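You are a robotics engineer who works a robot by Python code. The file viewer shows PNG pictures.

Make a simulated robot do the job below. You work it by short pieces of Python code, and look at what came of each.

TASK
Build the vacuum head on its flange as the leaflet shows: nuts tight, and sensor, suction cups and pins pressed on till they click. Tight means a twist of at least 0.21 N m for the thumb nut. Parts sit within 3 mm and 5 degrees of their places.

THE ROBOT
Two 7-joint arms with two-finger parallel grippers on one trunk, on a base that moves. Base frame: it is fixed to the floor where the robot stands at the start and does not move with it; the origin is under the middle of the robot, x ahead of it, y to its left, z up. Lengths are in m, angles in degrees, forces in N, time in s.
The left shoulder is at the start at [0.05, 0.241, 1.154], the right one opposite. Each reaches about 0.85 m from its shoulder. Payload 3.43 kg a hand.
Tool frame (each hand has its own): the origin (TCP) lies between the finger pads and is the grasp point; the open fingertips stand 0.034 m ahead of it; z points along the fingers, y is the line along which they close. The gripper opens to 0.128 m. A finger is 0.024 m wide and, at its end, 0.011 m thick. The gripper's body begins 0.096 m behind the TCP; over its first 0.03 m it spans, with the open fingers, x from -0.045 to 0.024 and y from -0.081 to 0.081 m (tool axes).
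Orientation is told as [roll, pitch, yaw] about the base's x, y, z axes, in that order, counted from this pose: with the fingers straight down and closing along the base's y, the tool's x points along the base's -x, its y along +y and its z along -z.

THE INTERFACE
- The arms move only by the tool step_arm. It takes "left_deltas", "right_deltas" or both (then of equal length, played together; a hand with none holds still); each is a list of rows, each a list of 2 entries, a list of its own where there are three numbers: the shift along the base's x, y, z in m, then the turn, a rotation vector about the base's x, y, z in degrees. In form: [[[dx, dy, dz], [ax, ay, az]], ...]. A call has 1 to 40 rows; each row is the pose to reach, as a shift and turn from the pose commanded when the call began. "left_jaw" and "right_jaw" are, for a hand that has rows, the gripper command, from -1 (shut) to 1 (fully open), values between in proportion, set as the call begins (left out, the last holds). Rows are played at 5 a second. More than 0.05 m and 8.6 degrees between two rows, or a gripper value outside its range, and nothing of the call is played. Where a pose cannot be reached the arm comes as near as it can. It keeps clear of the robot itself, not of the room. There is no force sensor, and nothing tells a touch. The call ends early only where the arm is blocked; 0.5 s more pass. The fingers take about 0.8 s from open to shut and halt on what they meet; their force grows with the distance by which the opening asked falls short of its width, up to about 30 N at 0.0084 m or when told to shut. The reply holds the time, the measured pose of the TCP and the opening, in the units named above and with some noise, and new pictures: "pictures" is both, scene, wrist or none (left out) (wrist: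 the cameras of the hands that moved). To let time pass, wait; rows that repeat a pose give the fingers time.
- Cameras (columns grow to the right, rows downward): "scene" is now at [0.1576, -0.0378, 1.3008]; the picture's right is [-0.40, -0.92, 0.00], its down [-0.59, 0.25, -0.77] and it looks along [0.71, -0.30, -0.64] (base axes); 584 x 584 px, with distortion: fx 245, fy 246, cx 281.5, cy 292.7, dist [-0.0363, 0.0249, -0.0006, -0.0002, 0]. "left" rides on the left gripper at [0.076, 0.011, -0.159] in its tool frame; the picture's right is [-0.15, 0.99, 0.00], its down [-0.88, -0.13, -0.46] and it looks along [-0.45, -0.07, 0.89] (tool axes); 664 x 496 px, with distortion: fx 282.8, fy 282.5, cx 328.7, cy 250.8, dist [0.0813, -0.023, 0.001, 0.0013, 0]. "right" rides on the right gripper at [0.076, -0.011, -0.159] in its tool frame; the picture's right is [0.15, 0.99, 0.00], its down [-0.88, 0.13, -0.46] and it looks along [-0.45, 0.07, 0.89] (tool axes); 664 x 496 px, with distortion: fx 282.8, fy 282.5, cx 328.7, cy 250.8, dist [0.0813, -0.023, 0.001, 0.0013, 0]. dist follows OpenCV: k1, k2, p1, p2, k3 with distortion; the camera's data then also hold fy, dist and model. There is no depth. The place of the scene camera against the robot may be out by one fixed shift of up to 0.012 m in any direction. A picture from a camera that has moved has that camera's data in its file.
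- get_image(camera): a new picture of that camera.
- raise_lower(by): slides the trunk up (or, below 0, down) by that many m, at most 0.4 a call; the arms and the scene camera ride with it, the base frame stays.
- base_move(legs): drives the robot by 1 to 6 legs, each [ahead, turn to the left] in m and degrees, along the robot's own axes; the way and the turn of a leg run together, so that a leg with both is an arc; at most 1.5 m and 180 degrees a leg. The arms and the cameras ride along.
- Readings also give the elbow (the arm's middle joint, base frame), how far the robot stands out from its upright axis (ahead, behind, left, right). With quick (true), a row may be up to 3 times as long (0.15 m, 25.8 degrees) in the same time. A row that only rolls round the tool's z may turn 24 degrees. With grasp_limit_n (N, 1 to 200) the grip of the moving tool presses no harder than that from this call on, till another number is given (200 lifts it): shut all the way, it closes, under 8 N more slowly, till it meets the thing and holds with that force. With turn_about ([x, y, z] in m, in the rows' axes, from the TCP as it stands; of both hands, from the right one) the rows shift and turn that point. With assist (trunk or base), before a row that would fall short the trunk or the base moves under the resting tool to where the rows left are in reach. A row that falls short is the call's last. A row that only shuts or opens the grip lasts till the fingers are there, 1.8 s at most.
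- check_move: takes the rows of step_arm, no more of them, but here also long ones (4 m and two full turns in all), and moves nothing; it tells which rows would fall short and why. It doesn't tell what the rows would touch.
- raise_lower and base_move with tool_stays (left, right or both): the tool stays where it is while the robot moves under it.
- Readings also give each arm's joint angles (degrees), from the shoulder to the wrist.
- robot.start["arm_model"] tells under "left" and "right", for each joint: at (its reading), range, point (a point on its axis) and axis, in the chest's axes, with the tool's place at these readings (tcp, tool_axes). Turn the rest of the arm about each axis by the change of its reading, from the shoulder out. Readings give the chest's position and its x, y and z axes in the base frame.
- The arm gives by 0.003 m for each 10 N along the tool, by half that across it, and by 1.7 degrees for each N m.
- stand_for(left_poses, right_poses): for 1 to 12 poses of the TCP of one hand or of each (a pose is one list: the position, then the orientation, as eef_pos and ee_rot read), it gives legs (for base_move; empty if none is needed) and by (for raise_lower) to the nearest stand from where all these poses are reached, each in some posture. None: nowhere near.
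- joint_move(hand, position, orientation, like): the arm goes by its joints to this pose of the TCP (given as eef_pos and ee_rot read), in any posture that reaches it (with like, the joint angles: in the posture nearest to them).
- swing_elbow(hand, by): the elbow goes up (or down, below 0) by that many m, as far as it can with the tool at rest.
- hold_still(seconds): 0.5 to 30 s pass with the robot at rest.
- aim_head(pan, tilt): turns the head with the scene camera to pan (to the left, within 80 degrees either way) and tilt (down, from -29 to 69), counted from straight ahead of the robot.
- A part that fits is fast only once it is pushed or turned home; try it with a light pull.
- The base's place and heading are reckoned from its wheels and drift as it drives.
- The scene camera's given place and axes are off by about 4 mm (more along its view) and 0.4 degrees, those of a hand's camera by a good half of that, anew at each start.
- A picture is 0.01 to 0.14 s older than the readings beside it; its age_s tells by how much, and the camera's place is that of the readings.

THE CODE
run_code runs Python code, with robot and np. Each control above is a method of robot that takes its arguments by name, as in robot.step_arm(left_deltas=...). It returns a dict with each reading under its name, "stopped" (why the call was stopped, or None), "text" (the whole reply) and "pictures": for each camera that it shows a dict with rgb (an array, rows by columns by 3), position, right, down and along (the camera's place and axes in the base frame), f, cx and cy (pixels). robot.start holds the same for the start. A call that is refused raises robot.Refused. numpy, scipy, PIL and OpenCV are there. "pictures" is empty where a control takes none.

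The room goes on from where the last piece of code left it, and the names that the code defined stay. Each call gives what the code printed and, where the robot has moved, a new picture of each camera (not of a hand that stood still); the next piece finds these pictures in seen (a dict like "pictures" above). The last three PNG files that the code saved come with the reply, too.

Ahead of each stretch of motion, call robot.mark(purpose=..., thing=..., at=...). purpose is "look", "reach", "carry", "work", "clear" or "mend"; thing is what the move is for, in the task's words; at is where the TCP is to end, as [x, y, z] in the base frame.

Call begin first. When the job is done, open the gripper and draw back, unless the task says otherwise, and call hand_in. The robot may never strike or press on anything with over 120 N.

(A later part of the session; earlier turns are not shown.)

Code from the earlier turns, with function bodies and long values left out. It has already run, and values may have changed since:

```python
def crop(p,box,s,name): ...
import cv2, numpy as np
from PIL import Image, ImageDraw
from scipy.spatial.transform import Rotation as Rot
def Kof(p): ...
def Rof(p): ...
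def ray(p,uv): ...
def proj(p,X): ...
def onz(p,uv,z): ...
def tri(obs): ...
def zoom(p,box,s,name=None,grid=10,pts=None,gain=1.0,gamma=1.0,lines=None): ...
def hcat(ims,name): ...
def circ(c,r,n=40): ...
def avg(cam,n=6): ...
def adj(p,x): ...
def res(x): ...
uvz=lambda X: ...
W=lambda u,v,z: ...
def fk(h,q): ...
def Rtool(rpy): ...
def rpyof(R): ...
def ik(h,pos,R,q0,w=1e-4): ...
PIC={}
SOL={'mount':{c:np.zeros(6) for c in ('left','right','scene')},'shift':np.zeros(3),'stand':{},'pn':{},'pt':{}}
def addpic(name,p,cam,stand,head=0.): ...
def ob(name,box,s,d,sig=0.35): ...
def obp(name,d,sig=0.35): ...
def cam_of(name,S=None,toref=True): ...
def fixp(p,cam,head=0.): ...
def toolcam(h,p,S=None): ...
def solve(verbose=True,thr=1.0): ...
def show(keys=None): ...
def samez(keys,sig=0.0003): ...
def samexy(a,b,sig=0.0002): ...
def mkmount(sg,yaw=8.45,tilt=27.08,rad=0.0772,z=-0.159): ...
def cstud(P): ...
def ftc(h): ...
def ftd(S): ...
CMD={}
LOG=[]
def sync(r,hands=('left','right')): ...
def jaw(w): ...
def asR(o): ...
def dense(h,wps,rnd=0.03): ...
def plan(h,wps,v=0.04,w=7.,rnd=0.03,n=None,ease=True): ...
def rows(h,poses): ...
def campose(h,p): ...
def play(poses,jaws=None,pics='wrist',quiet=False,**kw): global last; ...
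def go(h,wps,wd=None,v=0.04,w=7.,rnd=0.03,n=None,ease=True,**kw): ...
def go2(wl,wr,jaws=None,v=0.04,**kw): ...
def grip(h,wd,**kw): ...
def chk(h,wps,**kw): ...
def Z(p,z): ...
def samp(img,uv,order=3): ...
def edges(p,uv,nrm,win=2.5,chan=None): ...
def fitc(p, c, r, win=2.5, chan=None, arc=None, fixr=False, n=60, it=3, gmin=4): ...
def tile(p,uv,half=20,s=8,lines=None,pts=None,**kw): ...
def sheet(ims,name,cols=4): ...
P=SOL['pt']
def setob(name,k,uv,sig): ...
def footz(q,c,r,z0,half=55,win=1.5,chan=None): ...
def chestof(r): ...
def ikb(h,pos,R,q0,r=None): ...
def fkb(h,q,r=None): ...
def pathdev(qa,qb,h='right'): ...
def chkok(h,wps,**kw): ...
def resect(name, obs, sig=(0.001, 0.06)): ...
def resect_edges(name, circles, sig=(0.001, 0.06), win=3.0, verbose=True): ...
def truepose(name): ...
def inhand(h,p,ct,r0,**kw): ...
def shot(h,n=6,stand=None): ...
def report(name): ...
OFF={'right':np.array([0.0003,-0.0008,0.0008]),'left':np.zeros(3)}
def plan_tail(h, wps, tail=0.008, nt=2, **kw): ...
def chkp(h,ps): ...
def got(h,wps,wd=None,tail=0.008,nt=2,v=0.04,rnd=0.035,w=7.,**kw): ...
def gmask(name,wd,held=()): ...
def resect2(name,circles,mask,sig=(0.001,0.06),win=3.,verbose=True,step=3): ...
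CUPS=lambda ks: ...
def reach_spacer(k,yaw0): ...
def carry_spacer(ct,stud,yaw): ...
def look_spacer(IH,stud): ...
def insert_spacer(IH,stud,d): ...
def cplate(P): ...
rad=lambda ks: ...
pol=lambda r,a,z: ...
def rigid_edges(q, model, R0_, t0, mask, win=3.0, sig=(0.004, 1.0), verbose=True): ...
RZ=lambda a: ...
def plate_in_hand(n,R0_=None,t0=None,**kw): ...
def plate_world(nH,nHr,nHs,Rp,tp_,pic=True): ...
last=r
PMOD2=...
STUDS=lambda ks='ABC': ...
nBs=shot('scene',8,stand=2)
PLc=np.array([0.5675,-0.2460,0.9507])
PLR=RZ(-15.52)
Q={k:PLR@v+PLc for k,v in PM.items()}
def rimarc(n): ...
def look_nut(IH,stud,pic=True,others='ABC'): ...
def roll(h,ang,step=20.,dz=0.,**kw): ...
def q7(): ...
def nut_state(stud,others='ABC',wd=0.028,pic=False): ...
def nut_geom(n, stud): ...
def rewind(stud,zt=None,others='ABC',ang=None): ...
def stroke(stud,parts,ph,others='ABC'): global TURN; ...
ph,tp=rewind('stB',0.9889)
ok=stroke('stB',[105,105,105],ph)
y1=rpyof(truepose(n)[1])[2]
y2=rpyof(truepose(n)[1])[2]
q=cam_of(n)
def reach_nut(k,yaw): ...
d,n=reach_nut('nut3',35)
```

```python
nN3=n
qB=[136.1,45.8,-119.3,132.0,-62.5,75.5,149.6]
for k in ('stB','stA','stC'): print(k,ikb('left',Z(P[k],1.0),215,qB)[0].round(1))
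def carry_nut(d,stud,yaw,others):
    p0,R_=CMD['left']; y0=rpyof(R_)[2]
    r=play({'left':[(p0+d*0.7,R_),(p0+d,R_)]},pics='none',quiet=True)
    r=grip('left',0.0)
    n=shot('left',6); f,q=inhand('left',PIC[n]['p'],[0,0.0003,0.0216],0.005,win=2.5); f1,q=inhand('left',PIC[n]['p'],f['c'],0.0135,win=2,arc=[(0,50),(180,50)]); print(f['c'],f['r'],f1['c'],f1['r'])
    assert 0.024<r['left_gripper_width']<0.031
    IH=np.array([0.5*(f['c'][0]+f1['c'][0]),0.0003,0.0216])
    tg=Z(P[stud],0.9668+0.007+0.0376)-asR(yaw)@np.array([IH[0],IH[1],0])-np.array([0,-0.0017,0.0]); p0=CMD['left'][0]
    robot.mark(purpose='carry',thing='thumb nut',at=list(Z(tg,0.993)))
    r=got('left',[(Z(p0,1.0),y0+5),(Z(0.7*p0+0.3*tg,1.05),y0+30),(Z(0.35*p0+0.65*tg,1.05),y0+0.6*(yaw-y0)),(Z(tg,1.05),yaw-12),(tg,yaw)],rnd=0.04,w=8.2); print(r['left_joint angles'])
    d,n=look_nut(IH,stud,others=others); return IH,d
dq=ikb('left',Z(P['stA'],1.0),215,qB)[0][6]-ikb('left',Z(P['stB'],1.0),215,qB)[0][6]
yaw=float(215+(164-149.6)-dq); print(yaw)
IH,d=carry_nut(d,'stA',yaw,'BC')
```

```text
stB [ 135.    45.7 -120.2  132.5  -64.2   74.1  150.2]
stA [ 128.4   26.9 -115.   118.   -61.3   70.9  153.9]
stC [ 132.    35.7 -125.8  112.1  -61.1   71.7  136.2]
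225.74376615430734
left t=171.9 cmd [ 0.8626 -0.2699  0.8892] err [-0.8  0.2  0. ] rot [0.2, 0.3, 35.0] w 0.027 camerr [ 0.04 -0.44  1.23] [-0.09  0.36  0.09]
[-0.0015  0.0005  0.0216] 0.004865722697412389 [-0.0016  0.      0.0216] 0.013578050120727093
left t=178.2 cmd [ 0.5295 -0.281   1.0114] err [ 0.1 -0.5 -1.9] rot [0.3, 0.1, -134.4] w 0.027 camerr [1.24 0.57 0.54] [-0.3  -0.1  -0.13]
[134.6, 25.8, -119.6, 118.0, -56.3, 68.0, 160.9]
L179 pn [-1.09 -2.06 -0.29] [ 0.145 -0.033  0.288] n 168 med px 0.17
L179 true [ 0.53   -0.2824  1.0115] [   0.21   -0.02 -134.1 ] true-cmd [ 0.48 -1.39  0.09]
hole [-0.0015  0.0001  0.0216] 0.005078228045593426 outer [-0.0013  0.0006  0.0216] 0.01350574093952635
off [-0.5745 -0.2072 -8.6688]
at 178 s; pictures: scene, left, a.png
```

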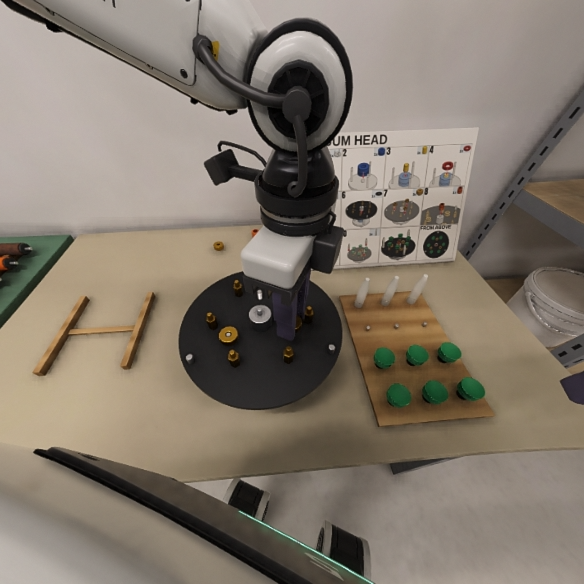

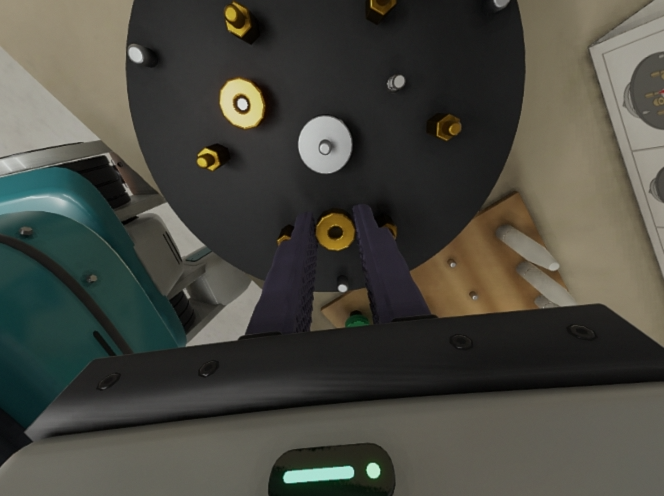

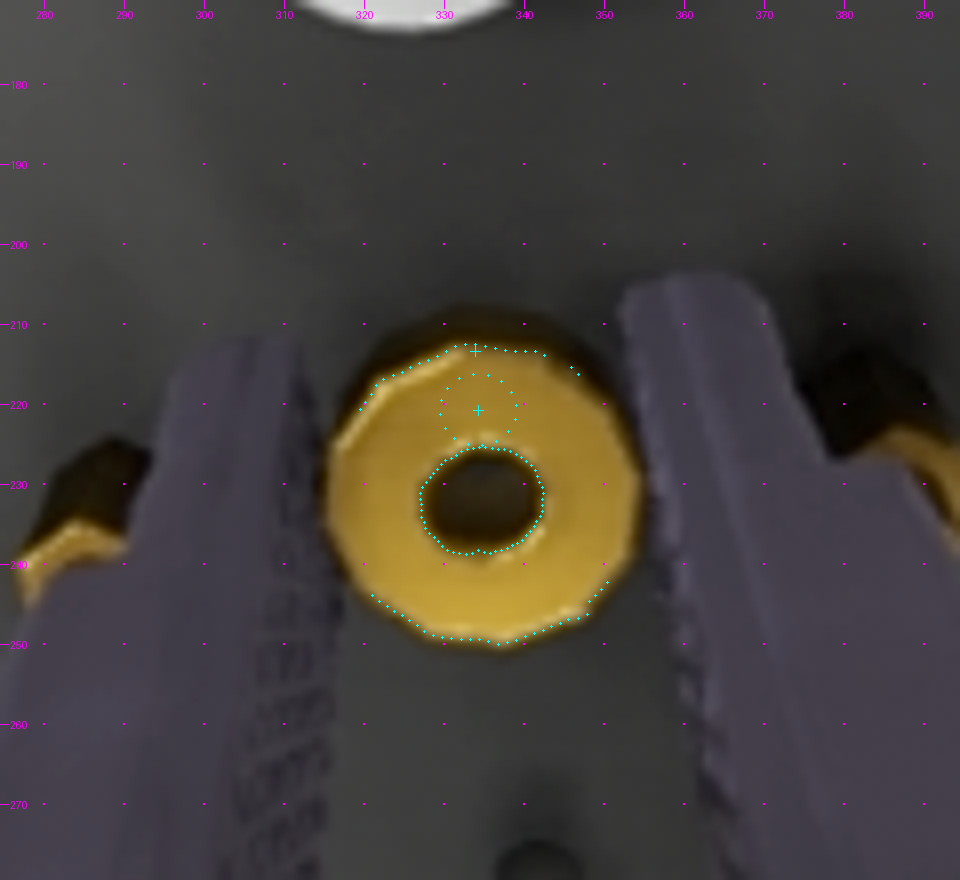

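```python
def seat_nut(IH,d,stud,others):
    p0=CMD['left'][0]; dd=np.array([d[0],d[1],0]); ztrue=P[stud][2]-d[2]+0.036
    r=go('left',[(p0+dd+[0,0,-0.003],None),(p0+dd+[0,0,0.9912-ztrue],None)],v=0.0035,rnd=0.002)
    return look_nut(IH,stud,others=others)
IH=np.array([-0.0014,0.0003,0.0216])
d,n=seat_nut(IH,d,'stA','BC'); nut_geom(n,'stA')
```

```text
left t=179.9 cmd [ 0.529  -0.2813  0.9911] err [ 1.  -1.1  2.8] rot [0.2, 0.1, -134.5] w 0.027 camerr [-0.52 -0.27  2.04] [-0.12 -0.14 -0.18]
L180 pn [ 0.44 -1.3   0.6 ] [ 0.105 -0.078  0.331] n 169 med px 0.15
L180 true [ 0.5294 -0.2829  0.9936] [   0.17    0.14 -134.1 ] true-cmd [ 0.41 -1.62  2.47]
hole [-0.0018 -0.      0.0216] 0.004954542325842778 outer [-0.0013  0.0005  0.0216] 0.013453930929191154
off [-0.0836  0.0276  9.2392]
   nut top above tip 3.95 mm  r 12.99  corner phase 15.7 (amp 0.18)
at 180 s; pictures: scene, left, a.png
```

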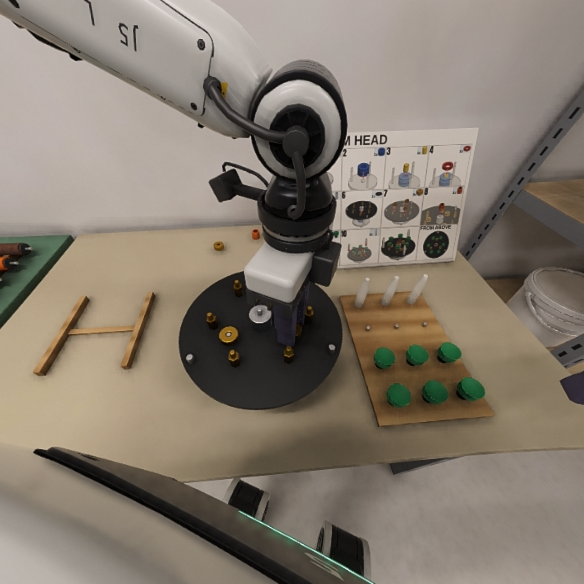

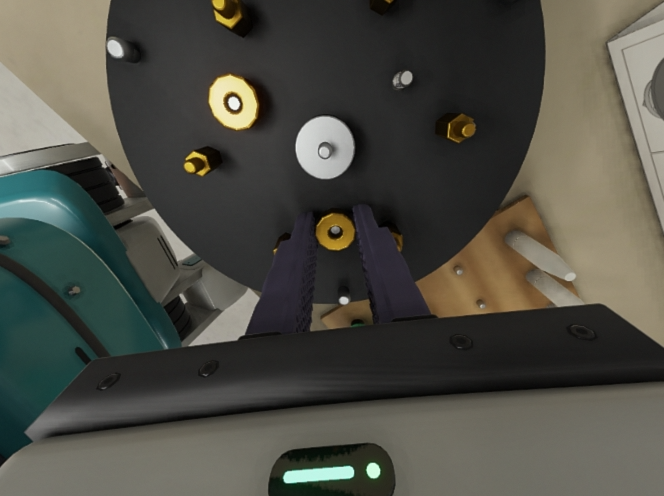

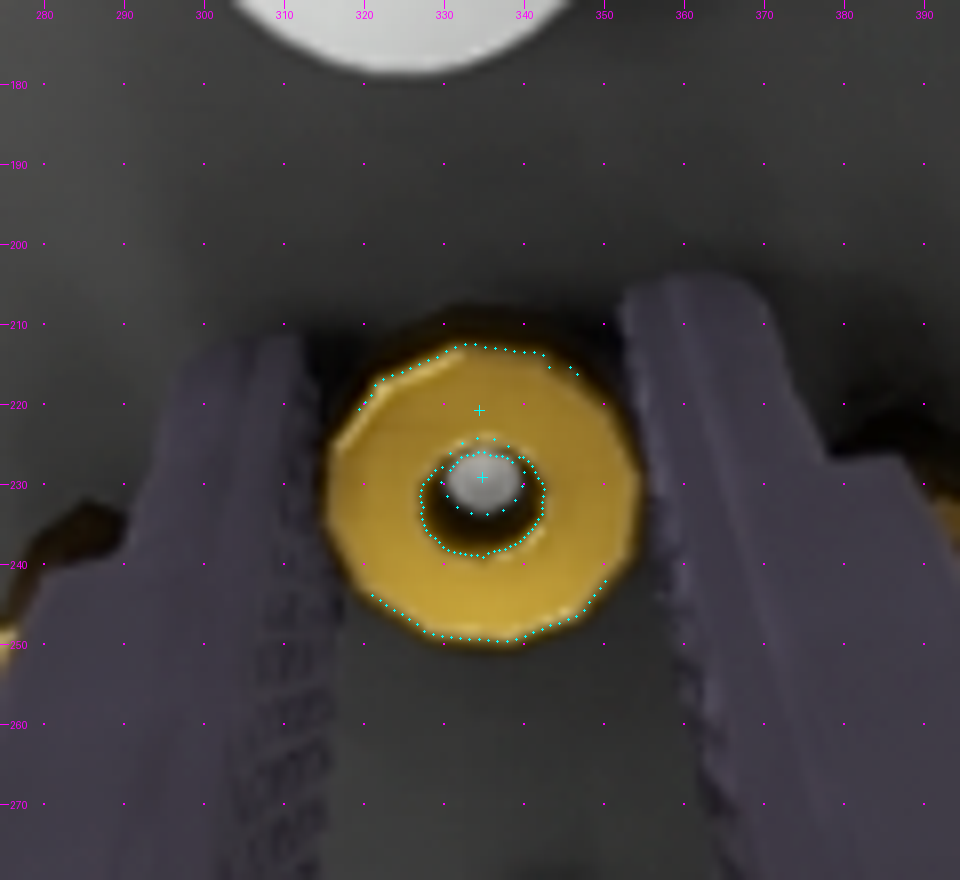

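```python
def orbit(ang,IH):
    p0,R_=CMD['left']; ax=p0+R_@np.array([IH[0],IH[1]-0.0003,0]); N=int(np.ceil(abs(ang)/22))
    ps=[(ax+RZ(ang*(i+1)/N)@(p0-ax),RZ(ang*(i+1)/N)@R_) for i in range(N)]
    try: return play({'left':ps},quiet=True)
    except robot.Refused as e:
        print('refused',e); return play({'left':ps},quiet=True,quick=True)
def rewind(stud,zt,others,qmax=166):
    r=grip('left',0.0318,quiet=True); n,tp=nut_state(stud,others,wd=0.032)
    p0,R_=CMD['left']; d=P[stud]-tp-R_@[0,0.0003,0]; d[2]=zt-tp[2]; d[:2]*=0.7
    ang=(qmax-q7())/0.982; N=int(np.ceil(ang/23.5))
    ps=([(p0+d,R_)] if np.linalg.norm(d)>0.0006 else []); p1=ps[0][0] if ps else p0
    r=play({'left':ps+[(p1,RZ(ang*(i+1)/N)@R_) for i in range(N)]},quiet=True,pics='none')
    r=grip('left',0.0,quiet=True); n,tp=nut_state(stud,others); return nut_geom(n,stud)[1],tp
robot.mark(purpose='work',thing='thumb nut',at=list(Z(CMD['left'][0],0.988)))
a=(q7()+165)/0.982; r=orbit(-a,IH); TURN=a; n,tp=nut_state('stA','BC'); nut_geom(n,'stA'); print([k for k in r if 'reach' in k])
for i in range(2):
    ph,tp=rewind('stA',0.9892,'BC')
    ok=stroke('stA',[(q7()+165)/0.982],ph,'BC'); print([k for k in last if 'reach' in k])
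    if not ok: break
```

```text
L181 true [ 0.5287 -0.2826  0.9923] true-cmd [ 0.28 -1.64  1.2 ] lag [ 0.29 -0.08 -0.1 ] axis off [-0.34 -1.56] q7 -160.1 w 0.027
   nut top above tip 3.08 mm  r 13.09  corner phase 11.0 (amp 0.24)
[]
L182 true [ 0.5282 -0.2837  0.9901] true-cmd [-0.23 -2.73 -0.99] lag [ 0.32 -0.06  0.31] axis off [ 0.18 -0.49] q7 -159.6 w 0.0318
L183 true [ 0.5294 -0.2827  0.9905] true-cmd [ 0.84 -1.57  0.35] lag [-0.1  -0.29  0.32] axis off [-1.07 -1.09] q7 161.6 w 0.026
   nut top above tip 3.31 mm  r 12.95  corner phase 8.7 (amp 0.17)
L184 true [ 0.5287 -0.2825  0.9893] true-cmd [ 0.14 -1.33 -0.91] lag [ 0.25 -0.28  0.02] axis off [-0.45 -1.62] q7 -160.6 w 0.026
   nut top above tip 2.18 mm  r 12.85  corner phase 6.5 (amp 0.12)
   turned 665.6822810590631 phase slip 0.4
[]
L185 true [ 0.5288 -0.2828  0.9904] true-cmd [ 0.26 -1.62  0.22] lag [ 0.27 -0.25  0.03] axis off [-0.54 -1.33] q7 -160.7 w 0.0319
L186 true [ 0.5287 -0.2835  0.9892] true-cmd [ 0.49 -1.47  0.23] lag [-0.11 -0.28 -0.07] axis off [-0.42 -0.35] q7 162.1 w 0.0267
   nut top above tip 1.92 mm  r 12.94  corner phase 6.2 (amp 0.14)
L187 true [ 0.5282 -0.2839  0.988 ] true-cmd [-0.06 -1.93 -0.93] lag [ 0.2  -0.25  0.02] axis off [ 0.07 -0.16] q7 -161.0 w 0.0259
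   nut top above tip 0.99 mm  r 13.01  corner phase 11.4 (amp 0.16)
   turned 998.7780040733198 phase slip 8.3
[]
at 201 s; pictures: scene, left, a.png
```

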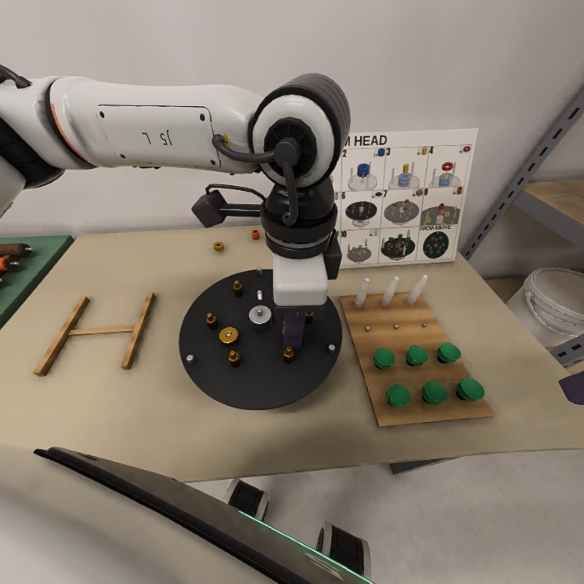

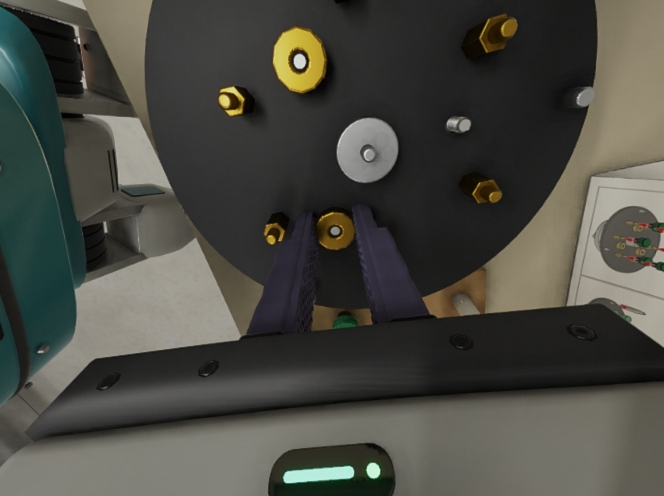

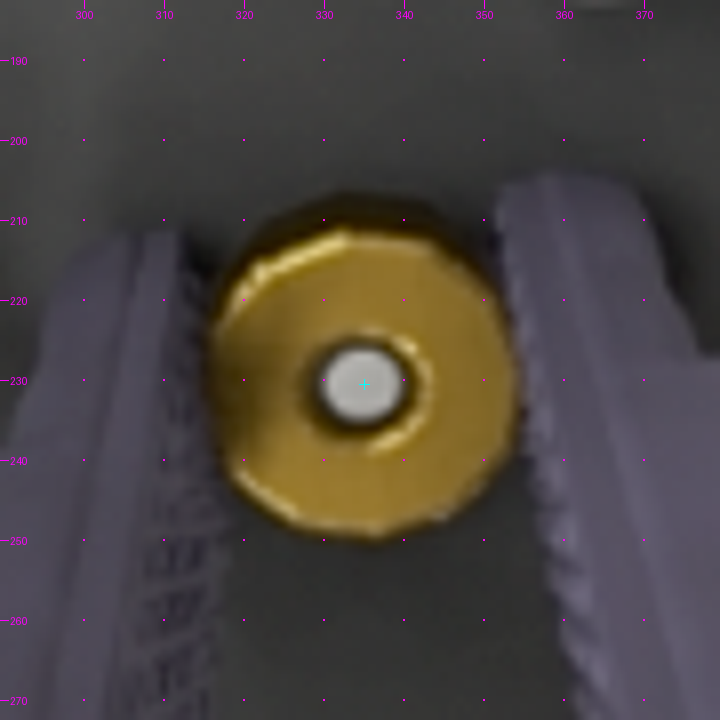

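```python
ph,tp=rewind('stA',0.9892,'BC',qmax=168)
tot=(q7()+167)/0.975; print(tot)
ok=stroke('stA',[tot-45,45],ph,'BC'); print(ok,[k for k in last if 'reach' in k],last['left_ee_rot'],rpyof(CMD['left'][1]))
```

```text
L188 true [ 0.5284 -0.2841  0.9892] true-cmd [ 0.15 -2.09  0.27] lag [ 0.16 -0.22  0.03] axis off [-0.13  0.03] q7 -161.0 w 0.0321
L189 true [ 0.5288 -0.2834  0.9888] true-cmd [ 0.55 -1.46 -0.22] lag [-0.22 -0.09  0.07] axis off [-0.39 -0.31] q7 164.5 w 0.0271
   nut top above tip 0.64 mm  r 12.90  corner phase 8.6 (amp 0.15)
340.0
L190 true [ 0.5286 -0.2845  0.9882] true-cmd [ 0.31 -2.52 -0.77] lag [0.4  0.09 0.72] axis off [-0.13  0.14] q7 -121.1 w 0.0258
   nut top above tip 0.39 mm  r 13.25  corner phase 26.7 (amp 0.18)
   turned 1293.7780040733198 phase slip 13.2
False [] [0.2, 0.2, -68.6] [  0.       0.     -68.7471]
at 209 s; pictures: scene, left, a.png
```

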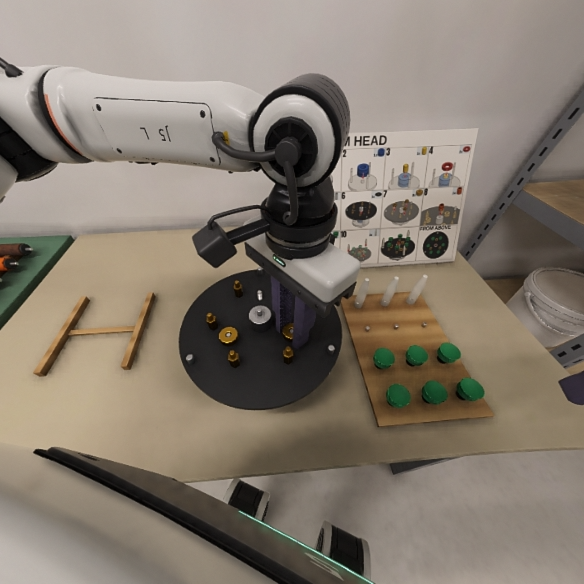

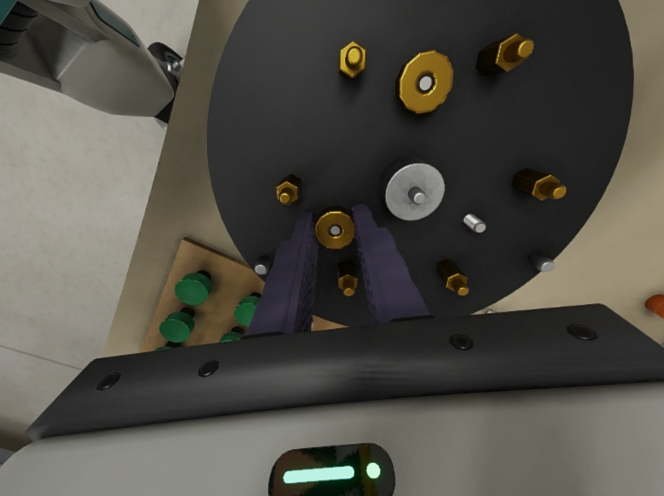

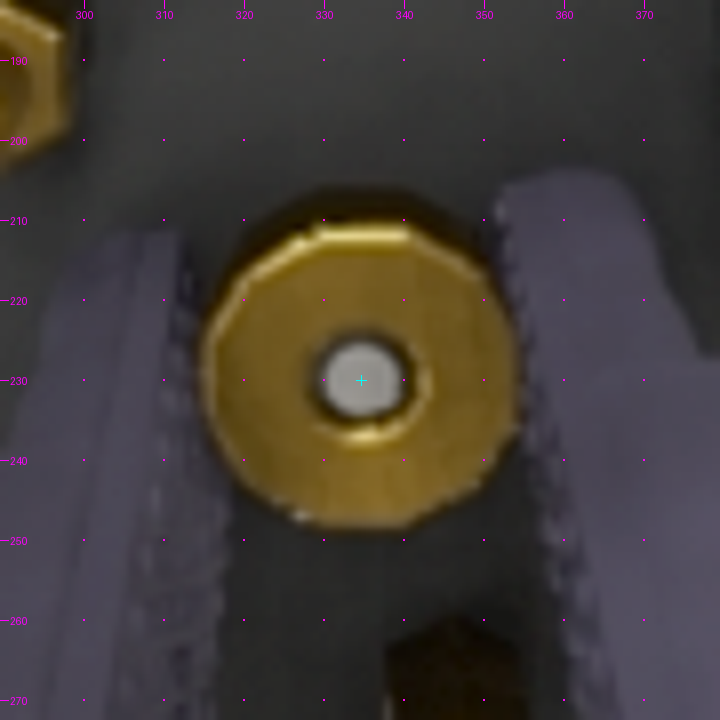

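```python
r=roll('left',-45,step=12,quiet=True); n,tp=nut_state('stA','BC',pic=True); nut_geom(n,'stA'); y1=rpyof(truepose(n)[1])[2]; print(last['left_ee_rot'],rpyof(CMD['left'][1]),[k for k in last if 'reach' in k])
```

```text
L191 true [ 0.528  -0.2845  0.989 ] true-cmd [-0.21 -2.52  0.06] lag [ 0.1  -0.06  0.61] axis off [0.32 0.51] q7 -165.8 w 0.0261
   nut top above tip 0.14 mm  r 12.86  corner phase 15.5 (amp 0.20)
[0.0, 0.1, -113.8] [   0.        0.     -113.7471] []
at 210 s; pictures: scene, left, a.png
```

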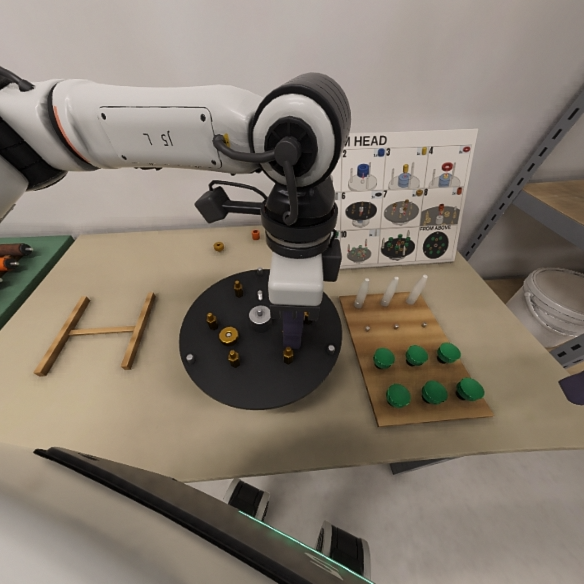

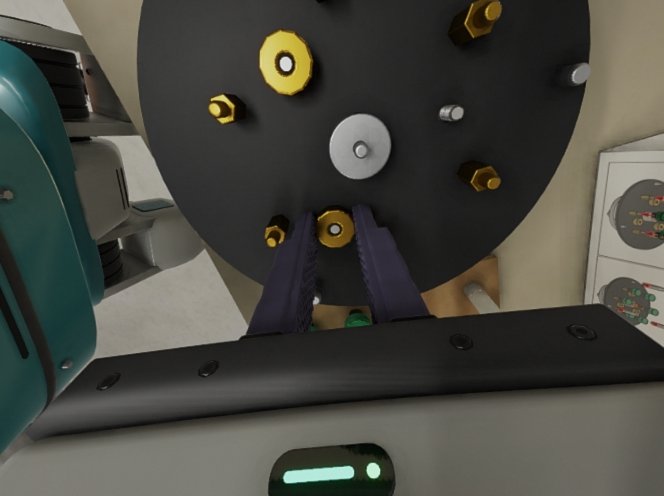

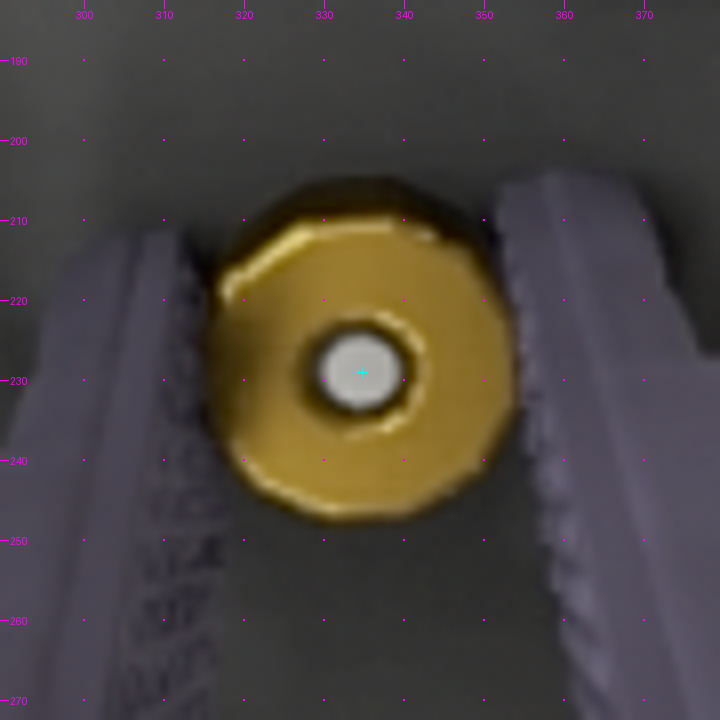

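```python
r=grip('left',0.0318,quiet=True); n,tp=nut_state('stA','BC',wd=0.032); _,ph0=nut_geom(n,'stA'); y2=rpyof(truepose(n)[1])[2]; print('spring-back',y1-y2,last['left_ee_rot'])
r=roll('left',135,step=23,quiet=True,pics='none')
r=grip('left',0.0,quiet=True); n,tp=nut_state('stA','BC'); nut_geom(n,'stA')
r=roll('left',-45,step=12,quiet=True); n,tp=nut_state('stA','BC',pic=True); nut_geom(n,'stA'); y1=rpyof(truepose(n)[1])[2]; print(last['left_ee_rot'],rpyof(CMD['left'][1]))
```

```text
L192 true [ 0.5295 -0.2841  0.9892] true-cmd [ 1.21 -2.11  0.18] lag [ 0.09 -0.08  0.51] axis off [-1.11  0.1 ] q7 -166.0 w 0.032
   nut top above tip -0.08 mm  r 12.85  corner phase 18.9 (amp 0.19)
spring-back 0.09677737203823256 [0.0, 0.1, -113.8]
L193 true [ 0.5299 -0.284   0.9891] true-cmd [ 1.63 -2.04  0.08] lag [-0.02  0.37  0.64] axis off [-0.92 -0.3 ] q7 -32.9 w 0.0267
   nut top above tip 0.59 mm  r 13.60  corner phase 18.6 (amp 0.19)
L194 true [ 0.5288 -0.2844  0.9892] true-cmd [ 0.59 -2.4   0.21] lag [0.04 0.08 1.28] axis off [-0.25  0.03] q7 -76.8 w 0.0274
   nut top above tip 0.47 mm  r 13.56  corner phase 13.7 (amp 0.16)
[0.2, 0.2, -23.5] [  0.       0.     -23.7471]
at 215 s; pictures: scene, left, a.png
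```

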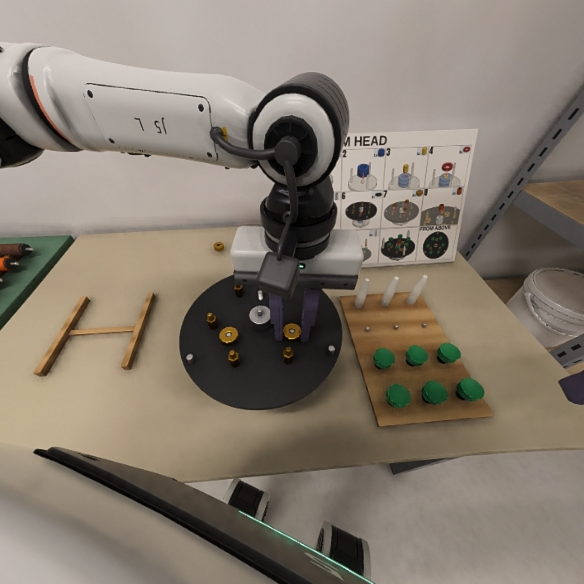

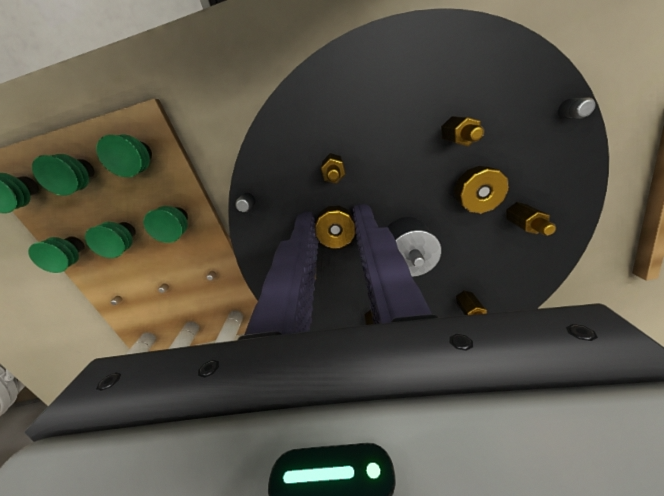

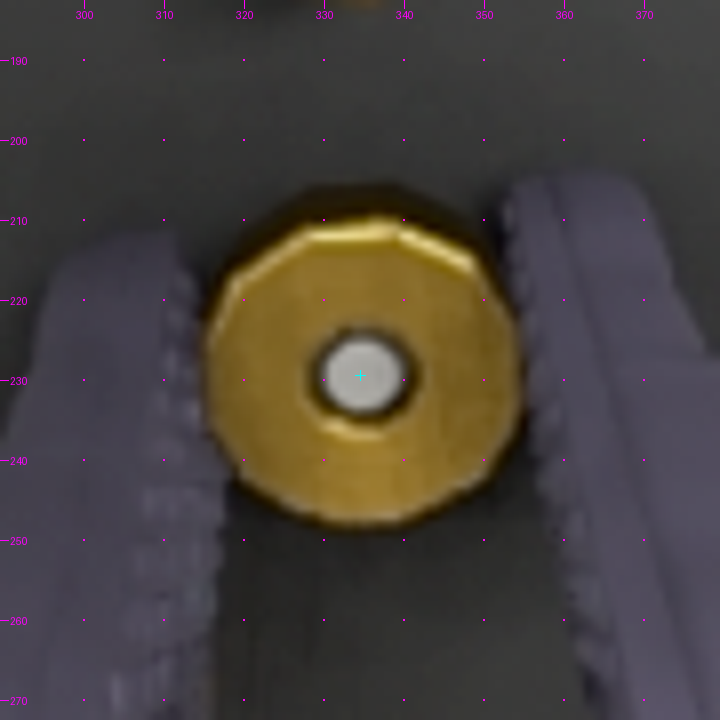

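```python
n1=n; c1=rpyof(campose('left',PIC[n]['p'])[1])[2]
r=grip('left',0.033,quiet=True); n,tp=nut_state('stA','BC',wd=0.033); nut_geom(n,'stA'); y2=rpyof(truepose(n)[1])[2]; c2=rpyof(campose('left',PIC[n]['p'])[1])[2]
print('spring-back: picture',y1-y2,'camera data',c1-c2,last['left_ee_rot'],last['left_joint angles'])
for n_ in (n1,n):
    M=gmask(n_,0.033); E=resect2(n_,CUPS([1,2,3,4,5,6])+STUDS('B'),M,sig=(0.002,0.2)); print(rpyof(truepose(n_)[1]))
    R,t,E=rigid_edges(cam_of(n_),PMOD2,PLR,PLc,M,sig=(0.002,0.5))
```

```text
L195 true [ 0.5288 -0.2845  0.9892] true-cmd [ 0.58 -2.49  0.18] lag [0.21 0.03 1.08] axis off [-0.26  0.03] q7 -76.9 w 0.0329
   nut top above tip 0.59 mm  r 13.65  corner phase 15.6 (amp 0.19)
spring-back: picture 0.20776418541745656 camera data 0.09371256182250676 [0.3, 0.1, -23.6] [105.6, 31.6, -92.9, 118.6, -75.6, 88.6, -76.9]
L194 pn [ 0.27 -0.23 -1.27] [-0.089  0.023  0.217] n 87 med px 0.17
[ -0.0278  -0.0048 -23.2706]
fit d [-0.27 -0.19 -0.72] [-0.07 -0.16 -0.84] n 67 med px 0.09
L195 pn [ 0.37 -0.23 -1.27] [0.007 0.015 0.069] n 87 med px 0.13
[  0.1441   0.0534 -23.513 ]
fit d [-0.25 -0.1  -0.8 ] [-0.08 -0.11 -0.87] n 67 med px 0.1
at 216 s; pictures: scene, left
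```

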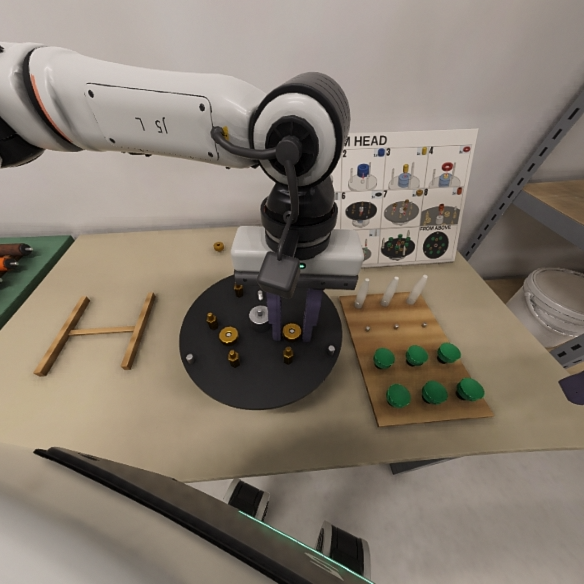

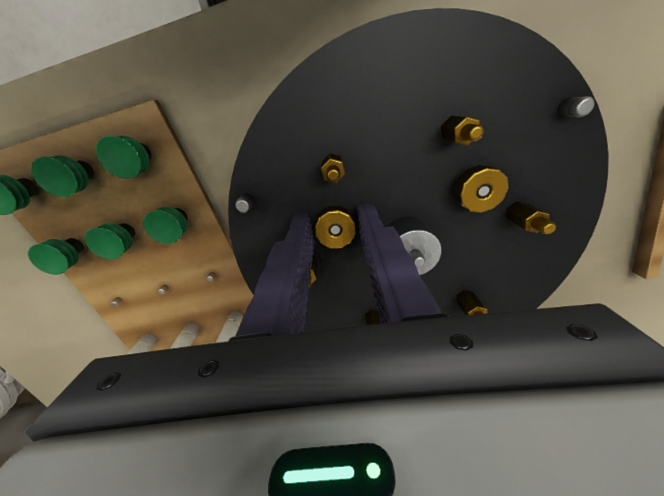

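```python
def yaws(n):
    resect2(n,CUPS([1,2,3,4,5,6])+STUDS('ABC'),gmask(n,0.033),sig=(0.002,0.2),verbose=False)
    return np.array([rpyof(truepose(n)[1])[2],rpyof(campose('left',PIC[n]['p'])[1])[2],last['left_ee_rot'][2]])-rpyof(CMD['left'][1])[2]
l0=yaws(n)
r=grip('left',0.0,quiet=True); n=shot('left'); l1=yaws(n); nut_geom(n,'stA'); w1=r['left_gripper_width']
r=roll('left',-5,step=2.5,quiet=True); n=shot('left'); l2=yaws(n); nut_geom(n,'stA'); w2=r['left_gripper_width']
print('lag open',l0,'gripped',l1,w1,'twisted',l2,w2)
```

```text
nut top above tip 0.52 mm  r 13.37  corner phase 15.1 (amp 0.22)
   nut top above tip 0.46 mm  r 13.36  corner phase 16.3 (amp 0.15)
lag open [0.2333 0.1653 0.1471] gripped [0.2363 0.1713 0.1471] 0.0268 twisted [0.3233 0.3643 0.1471] 0.0268
at 217 s; pictures: scene, left
```

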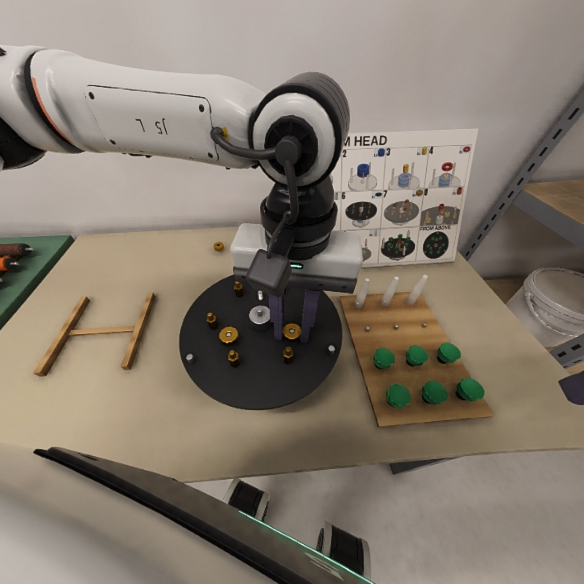

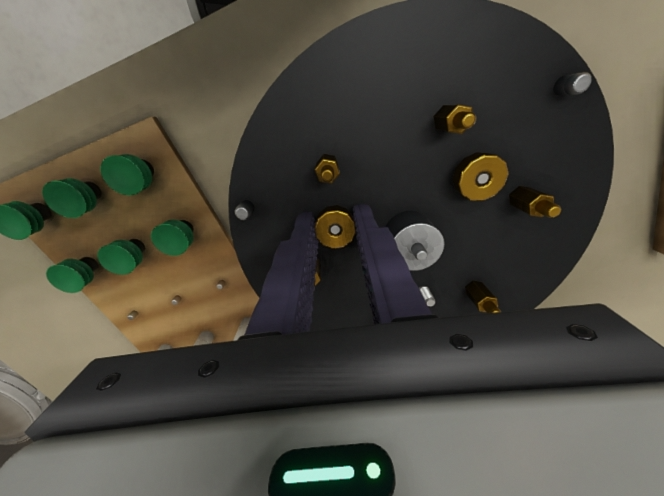

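```python
def rect(n,c,half=0.02,N=330,gamma=.8):
    q=cam_of(n); t=np.linspace(-half,half,N); X=np.stack(np.broadcast_arrays(c[0]-t[:,None]+0*t[None],c[1]-t[None]+0*t[:,None],c[2]+0*t[None]),-1)
    uv=proj(q,X.reshape(-1,3)).reshape(N,N,2).astype(np.float32)
    a=cv2.remap(q['rgb'],uv[...,0],uv[...,1],cv2.INTER_CUBIC); a=(255*(a/255.)**gamma).astype(np.uint8)
    im=Image.fromarray(a); d=ImageDraw.Draw(im)
    for k in range(12):
        an=np.radians(30*k); d.line([N/2-np.sin(an)*N*.39,N/2-np.cos(an)*N*.39,N/2-np.sin(an)*N*.43,N/2-np.cos(an)*N*.43],fill=(0,255,255))
    d.text((3,3),n+' yaw %.0f'%rpyof(truepose(n)[1])[2],fill=(255,0,255)); return im
sheet([rect('L%d'%i,P['stA']) for i in (186,187,188,189,190,191,192,193,194,195,196,197)],'a.png',4)
sheet([rect('L%d'%i,P['stB']) for i in (171,172,173,174,175,176,195,197)],'b.png',4)
for e in LOG[-26:]: print(e[0],rpyof(e[1][1])[2].round(2),e[3],None if e[4] is None else rpyof(e[4][1]).round(2),e[5][6],e[6])
```

```text
left 35.0 [0.3, 0.4, 35.2] [ 0.18  0.34 34.99] -84.5 0.0459
left 35.0 [0.2, 0.3, 35.0] None -83.8 0.0459
left 35.0 [0.2, 0.3, 35.0] [ 0.13  0.34 35.09] -83.7 0.027
left -134.26 [0.3, 0.1, -134.4] [   0.29   -0.14 -134.39] 160.9 0.027
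left -134.26 [0.2, 0.1, -134.5] [   0.19    0.01 -134.43] 162.1 0.027
left -107.35 [0.0, 0.3, -107.7] [  -0.05    0.21 -107.66] -160.1 0.027
left -107.35 [-0.1, 0.3, -107.3] [  -0.1     0.17 -107.17] -159.6 0.0318
left -135.78 [0.2, -0.1, -135.8] None 161.8 0.0318
left -135.78 [0.2, -0.1, -135.9] [   0.26   -0.03 -135.88] 161.6 0.026
left -108.37 [0.2, 0.4, -108.3] [   0.19    0.2  -108.44] -160.6 0.026
left -108.37 [0.2, 0.4, -108.4] [   0.15    0.23 -108.42] -160.7 0.0319
left -135.68 [0.3, 0.0, -135.3] None 162.5 0.0319
left -135.68 [0.4, 0.0, -136.0] [   0.31    0.02 -135.89] 162.1 0.0267
left -108.78 [0.0, 0.2, -108.9] [   0.13    0.22 -108.83] -161.0 0.0259
left -108.78 [0.1, 0.2, -108.9] [   0.22    0.13 -108.91] -161.0 0.0321
left -133.75 [0.4, 0.0, -133.8] None 164.5 0.0321
left -133.75 [0.4, 0.0, -133.8] [   0.35   -0.03 -133.73] 164.5 0.0271
left -68.75 [0.2, 0.2, -68.6] [  0.15   0.32 -68.46] -121.1 0.0258
left -113.75 [0.0, 0.1, -113.8] [  -0.02    0.24 -113.69] -165.8 0.0261
left -113.75 [0.0, 0.1, -113.8] [   0.05    0.04 -113.84] -166.0 0.032
left 21.25 [0.2, 0.0, 21.3] None -33.0 0.032
left 21.25 [0.2, 0.0, 21.3] [ 0.22  0.01 21.37] -32.9 0.0267
left -23.75 [0.2, 0.2, -23.5] [  0.06   0.01 -23.49] -76.8 0.0274
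left -23.75 [0.3, 0.1, -23.6] [  0.14   0.04 -23.58] -76.9 0.0329
left -23.75 [0.3, 0.1, -23.6] [  0.14   0.04 -23.58] -76.9 0.0268
left -28.75 [0.2, 0.1, -28.6] [  0.17   0.08 -28.38] -81.6 0.0268
at 217 s; pictures: a.png, b.png
```

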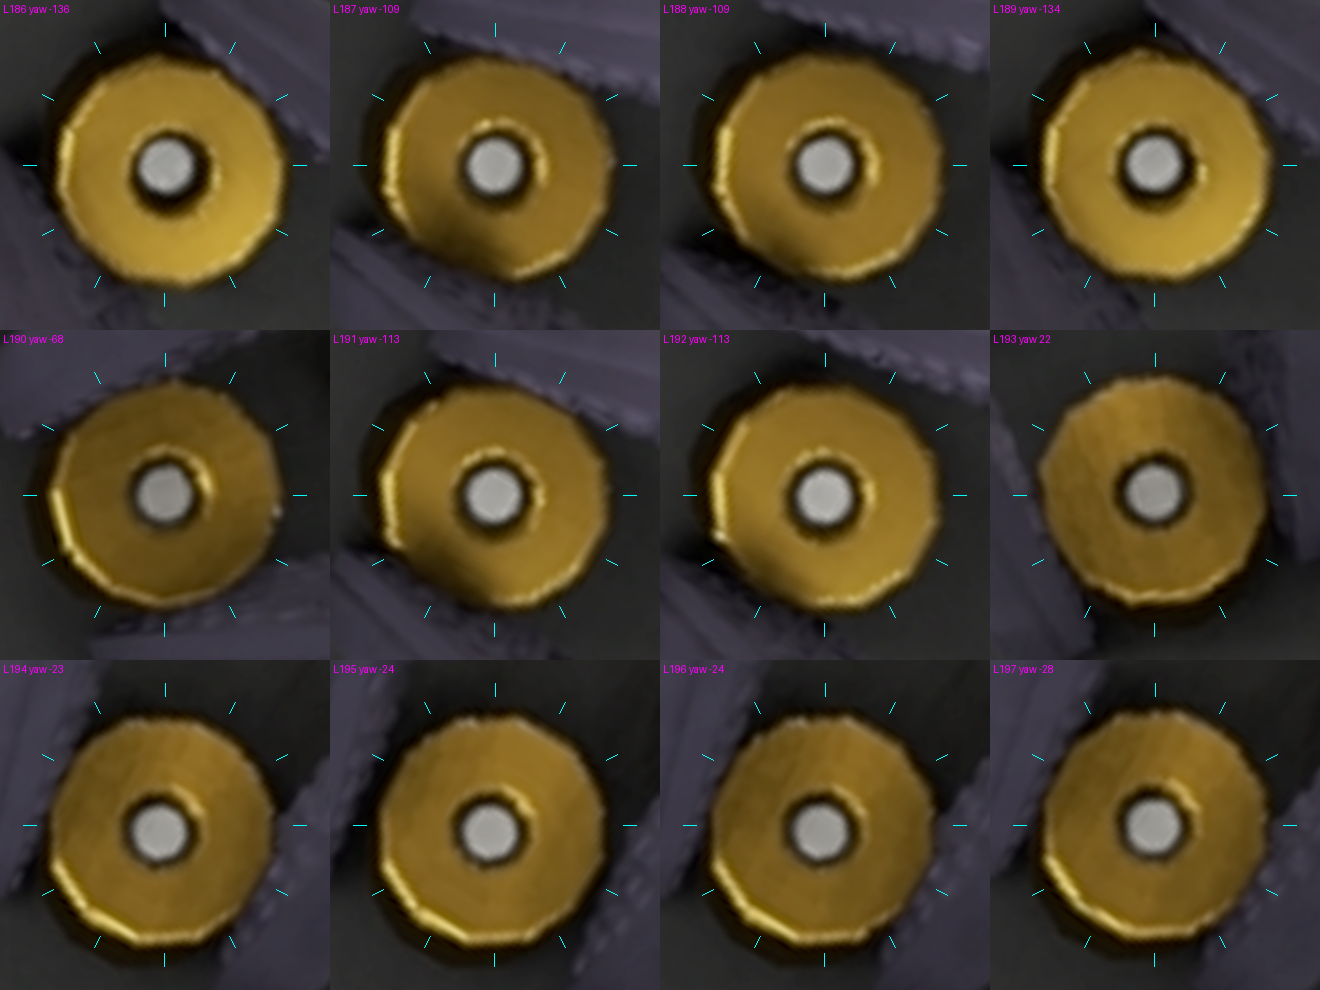

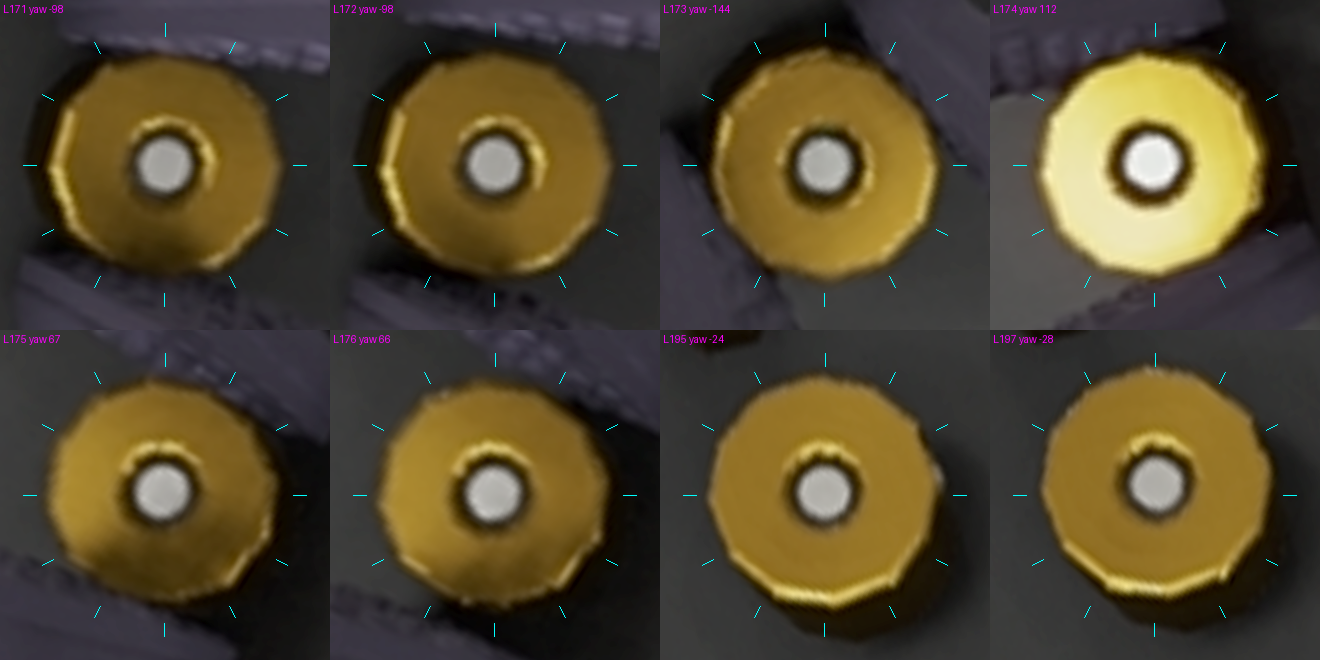

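```python
for n_ in ('L146','L193','L194','L195','L196','L197'):
    M=gmask(n_,0.033 if n_!='L146' else 0.05); SOL['pn'][n_]=np.zeros(6)
    try:
        E=resect2(n_,CUPS([1,2,3,4,5,6]),M,sig=(0.0015,0.1),win=4,verbose=False)
    except Exception as ex: print(n_,'no cups'); continue
    q=cam_of(n_); R,t=PLR,PLc
    best=None
    for a in (0,-0.7,-1.4):
        R,t,E2=rigid_edges(q,PMOD2,RZ(a)@PLR,PLc,M,sig=(0.002,0.5),win=4,verbose=False); print(n_,'hand',rpyof(truepose(n_)[1])[2].round(2),'plate',((t-PLc)*1e3).round(2),np.degrees(Rot.from_matrix(R@PLR.T).as_rotvec()).round(2))
    for k in 'AB':
        f=fitc(q,P['st'+k],0.0033,win=3); print('    stud',k,((f['c']-P['st'+k])*1e3).round(2),round(f['r']*1e3,2))
q=cam_of('L197'); zoom(q,(0,0,640,340),2,'a.png',pts=proj(q,[P[k] for k in P if k[:3] in('pin','cup','boa')]+[P['st'+k] for k in 'ABC']+list(Q.values())),grid=0,gamma=.7)
```

```text
L146 hand -15.1 plate [-0.17 -0.37 -0.3 ] [-0.08 -0.18  0.02]
L146 hand -15.1 plate [-0.16 -0.37 -0.3 ] [-0.08 -0.18  0.01]
L146 hand -15.1 plate [-0.16 -0.36 -0.3 ] [-0.08 -0.18  0.  ]
    stud A [-0.02 -0.51  0.  ] 3.07
    stud B [-0.03 -0.19  0.  ] 3.07
L193 hand 21.35 plate [-0.02  0.48  0.83] [ 0.14 -0.15 -0.62]
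L193 hand 21.35 plate [-0.02  0.48  0.83] [ 0.14 -0.14 -0.63]
L193 hand 21.35 plate [-0.02  0.48  0.82] [ 0.14 -0.13 -0.64]
    stud A [0.14 0.97 0.  ] 3.12
    stud B [1.2  1.48 0.  ] 3.04
L194 hand -23.4 plate [ 0.34 -0.45 -0.18] [ 0.02 -0.15 -0.97]
L194 hand -23.4 plate [ 0.34 -0.45 -0.17] [ 0.02 -0.15 -0.98]
L194 hand -23.4 plate [ 0.34 -0.44 -0.17] [ 0.01 -0.15 -0.99]
    stud A [-0.2   0.32  0.  ] 3.1
    stud B [1.31 0.04 0.  ] 3.08
L195 hand -23.55 plate [-0.08 -0.02 -0.53] [-0.06 -0.12 -0.91]
L195 hand -23.55 plate [-0.08 -0.02 -0.53] [-0.06 -0.12 -0.92]
L195 hand -23.55 plate [-0.08 -0.02 -0.53] [-0.07 -0.12 -0.93]
    stud A [-0.68  0.79  0.  ] 3.11
    stud B [0.58 0.32 0.  ] 3.06
L196 hand -23.55 plate [-0.07 -0.2  -0.68] [-0.05 -0.1  -0.95]
L196 hand -23.55 plate [-0.07 -0.19 -0.68] [-0.05 -0.11 -0.96]
L196 hand -23.55 plate [-0.07 -0.19 -0.68] [-0.06 -0.11 -0.97]
    stud A [-0.69  0.65  0.  ] 3.1
    stud B [0.54 0.13 0.  ] 3.04
L197 hand -28.4 plate [0.34 0.07 0.01] [ 0.   -0.03 -0.92]
L197 hand -28.4 plate [0.34 0.07 0.01] [-0.   -0.03 -0.93]
L197 hand -28.4 plate [0.34 0.07 0.02] [-0.   -0.04 -0.95]
    stud A [-0.11  0.73  0.  ] 3.11
    stud B [1.37 0.53 0.  ] 3.07
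at 217 s; pictures: a.png
```

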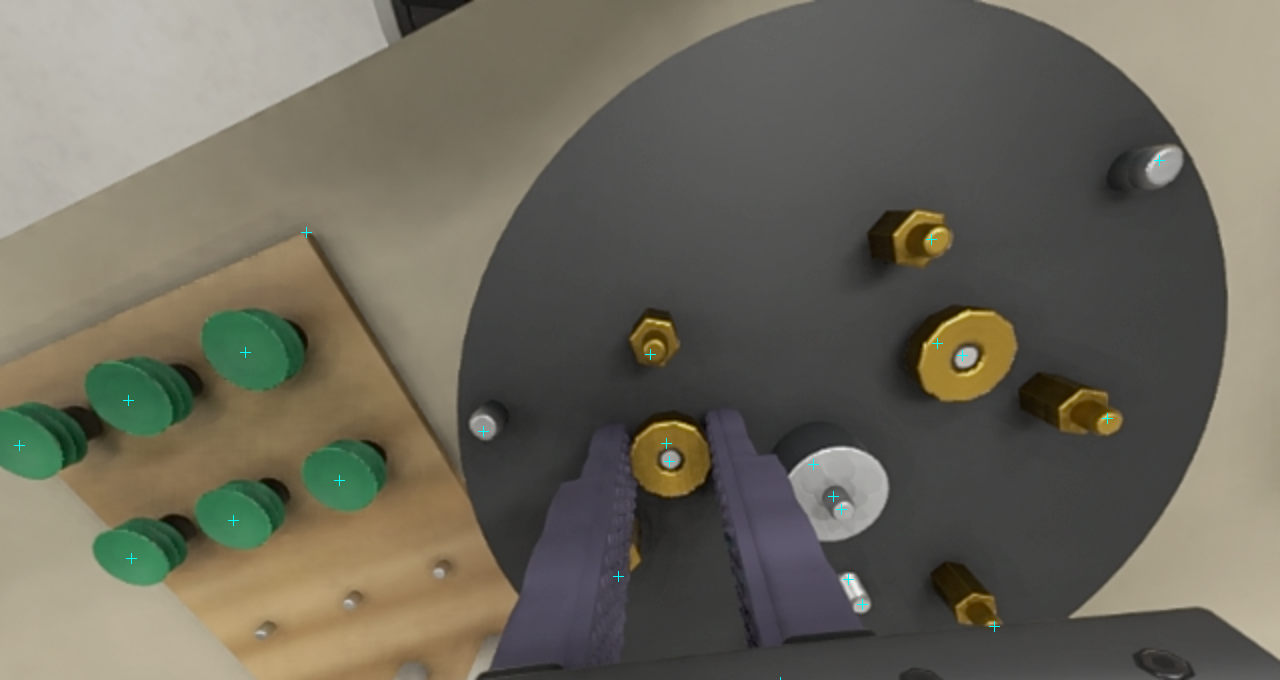

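```python
def yaws(n):
    SOL['pn'][n]=np.zeros(6); resect2(n,CUPS([1,2,3,4,5,6]),gmask(n,0.033),sig=(0.0015,0.1),win=4,verbose=False)
    return (np.array([rpyof(truepose(n)[1])[2],rpyof(campose('left',PIC[n]['p'])[1])[2],last['left_ee_rot'][2]])-rpyof(CMD['left'][1])[2]+180)%360-180
ims=[]
for i in range(4):
    r=roll('left',-6,step=6,quiet=True); n=shot('left',10); l=yaws(n); print('lag',l.round(2),'w',r['left_gripper_width'],end=''); nut_geom(n,'stA')
    ims.append(rect(n,fitc(cam_of(n),P['stA'],0.0032,win=3)['c']))
sheet(ims,'a.png',4)
```

```text
lag [ 0.08  0.07 -0.15] w 0.0267   nut top above tip 0.49 mm  r 13.29  corner phase 14.3 (amp 0.13)
lag [ 0.05  0.1  -0.05] w 0.0263   nut top above tip 0.47 mm  r 13.34  corner phase 15.2 (amp 0.10)
lag [0.53 0.48 0.45] w 0.0263   nut top above tip 0.52 mm  r 13.52  corner phase 18.3 (amp 0.23)
lag [0.72 0.69 0.55] w 0.0269   nut top above tip 0.41 mm  r 13.52  corner phase 18.0 (amp 0.19)
at 219 s; pictures: scene, left, a.png
```

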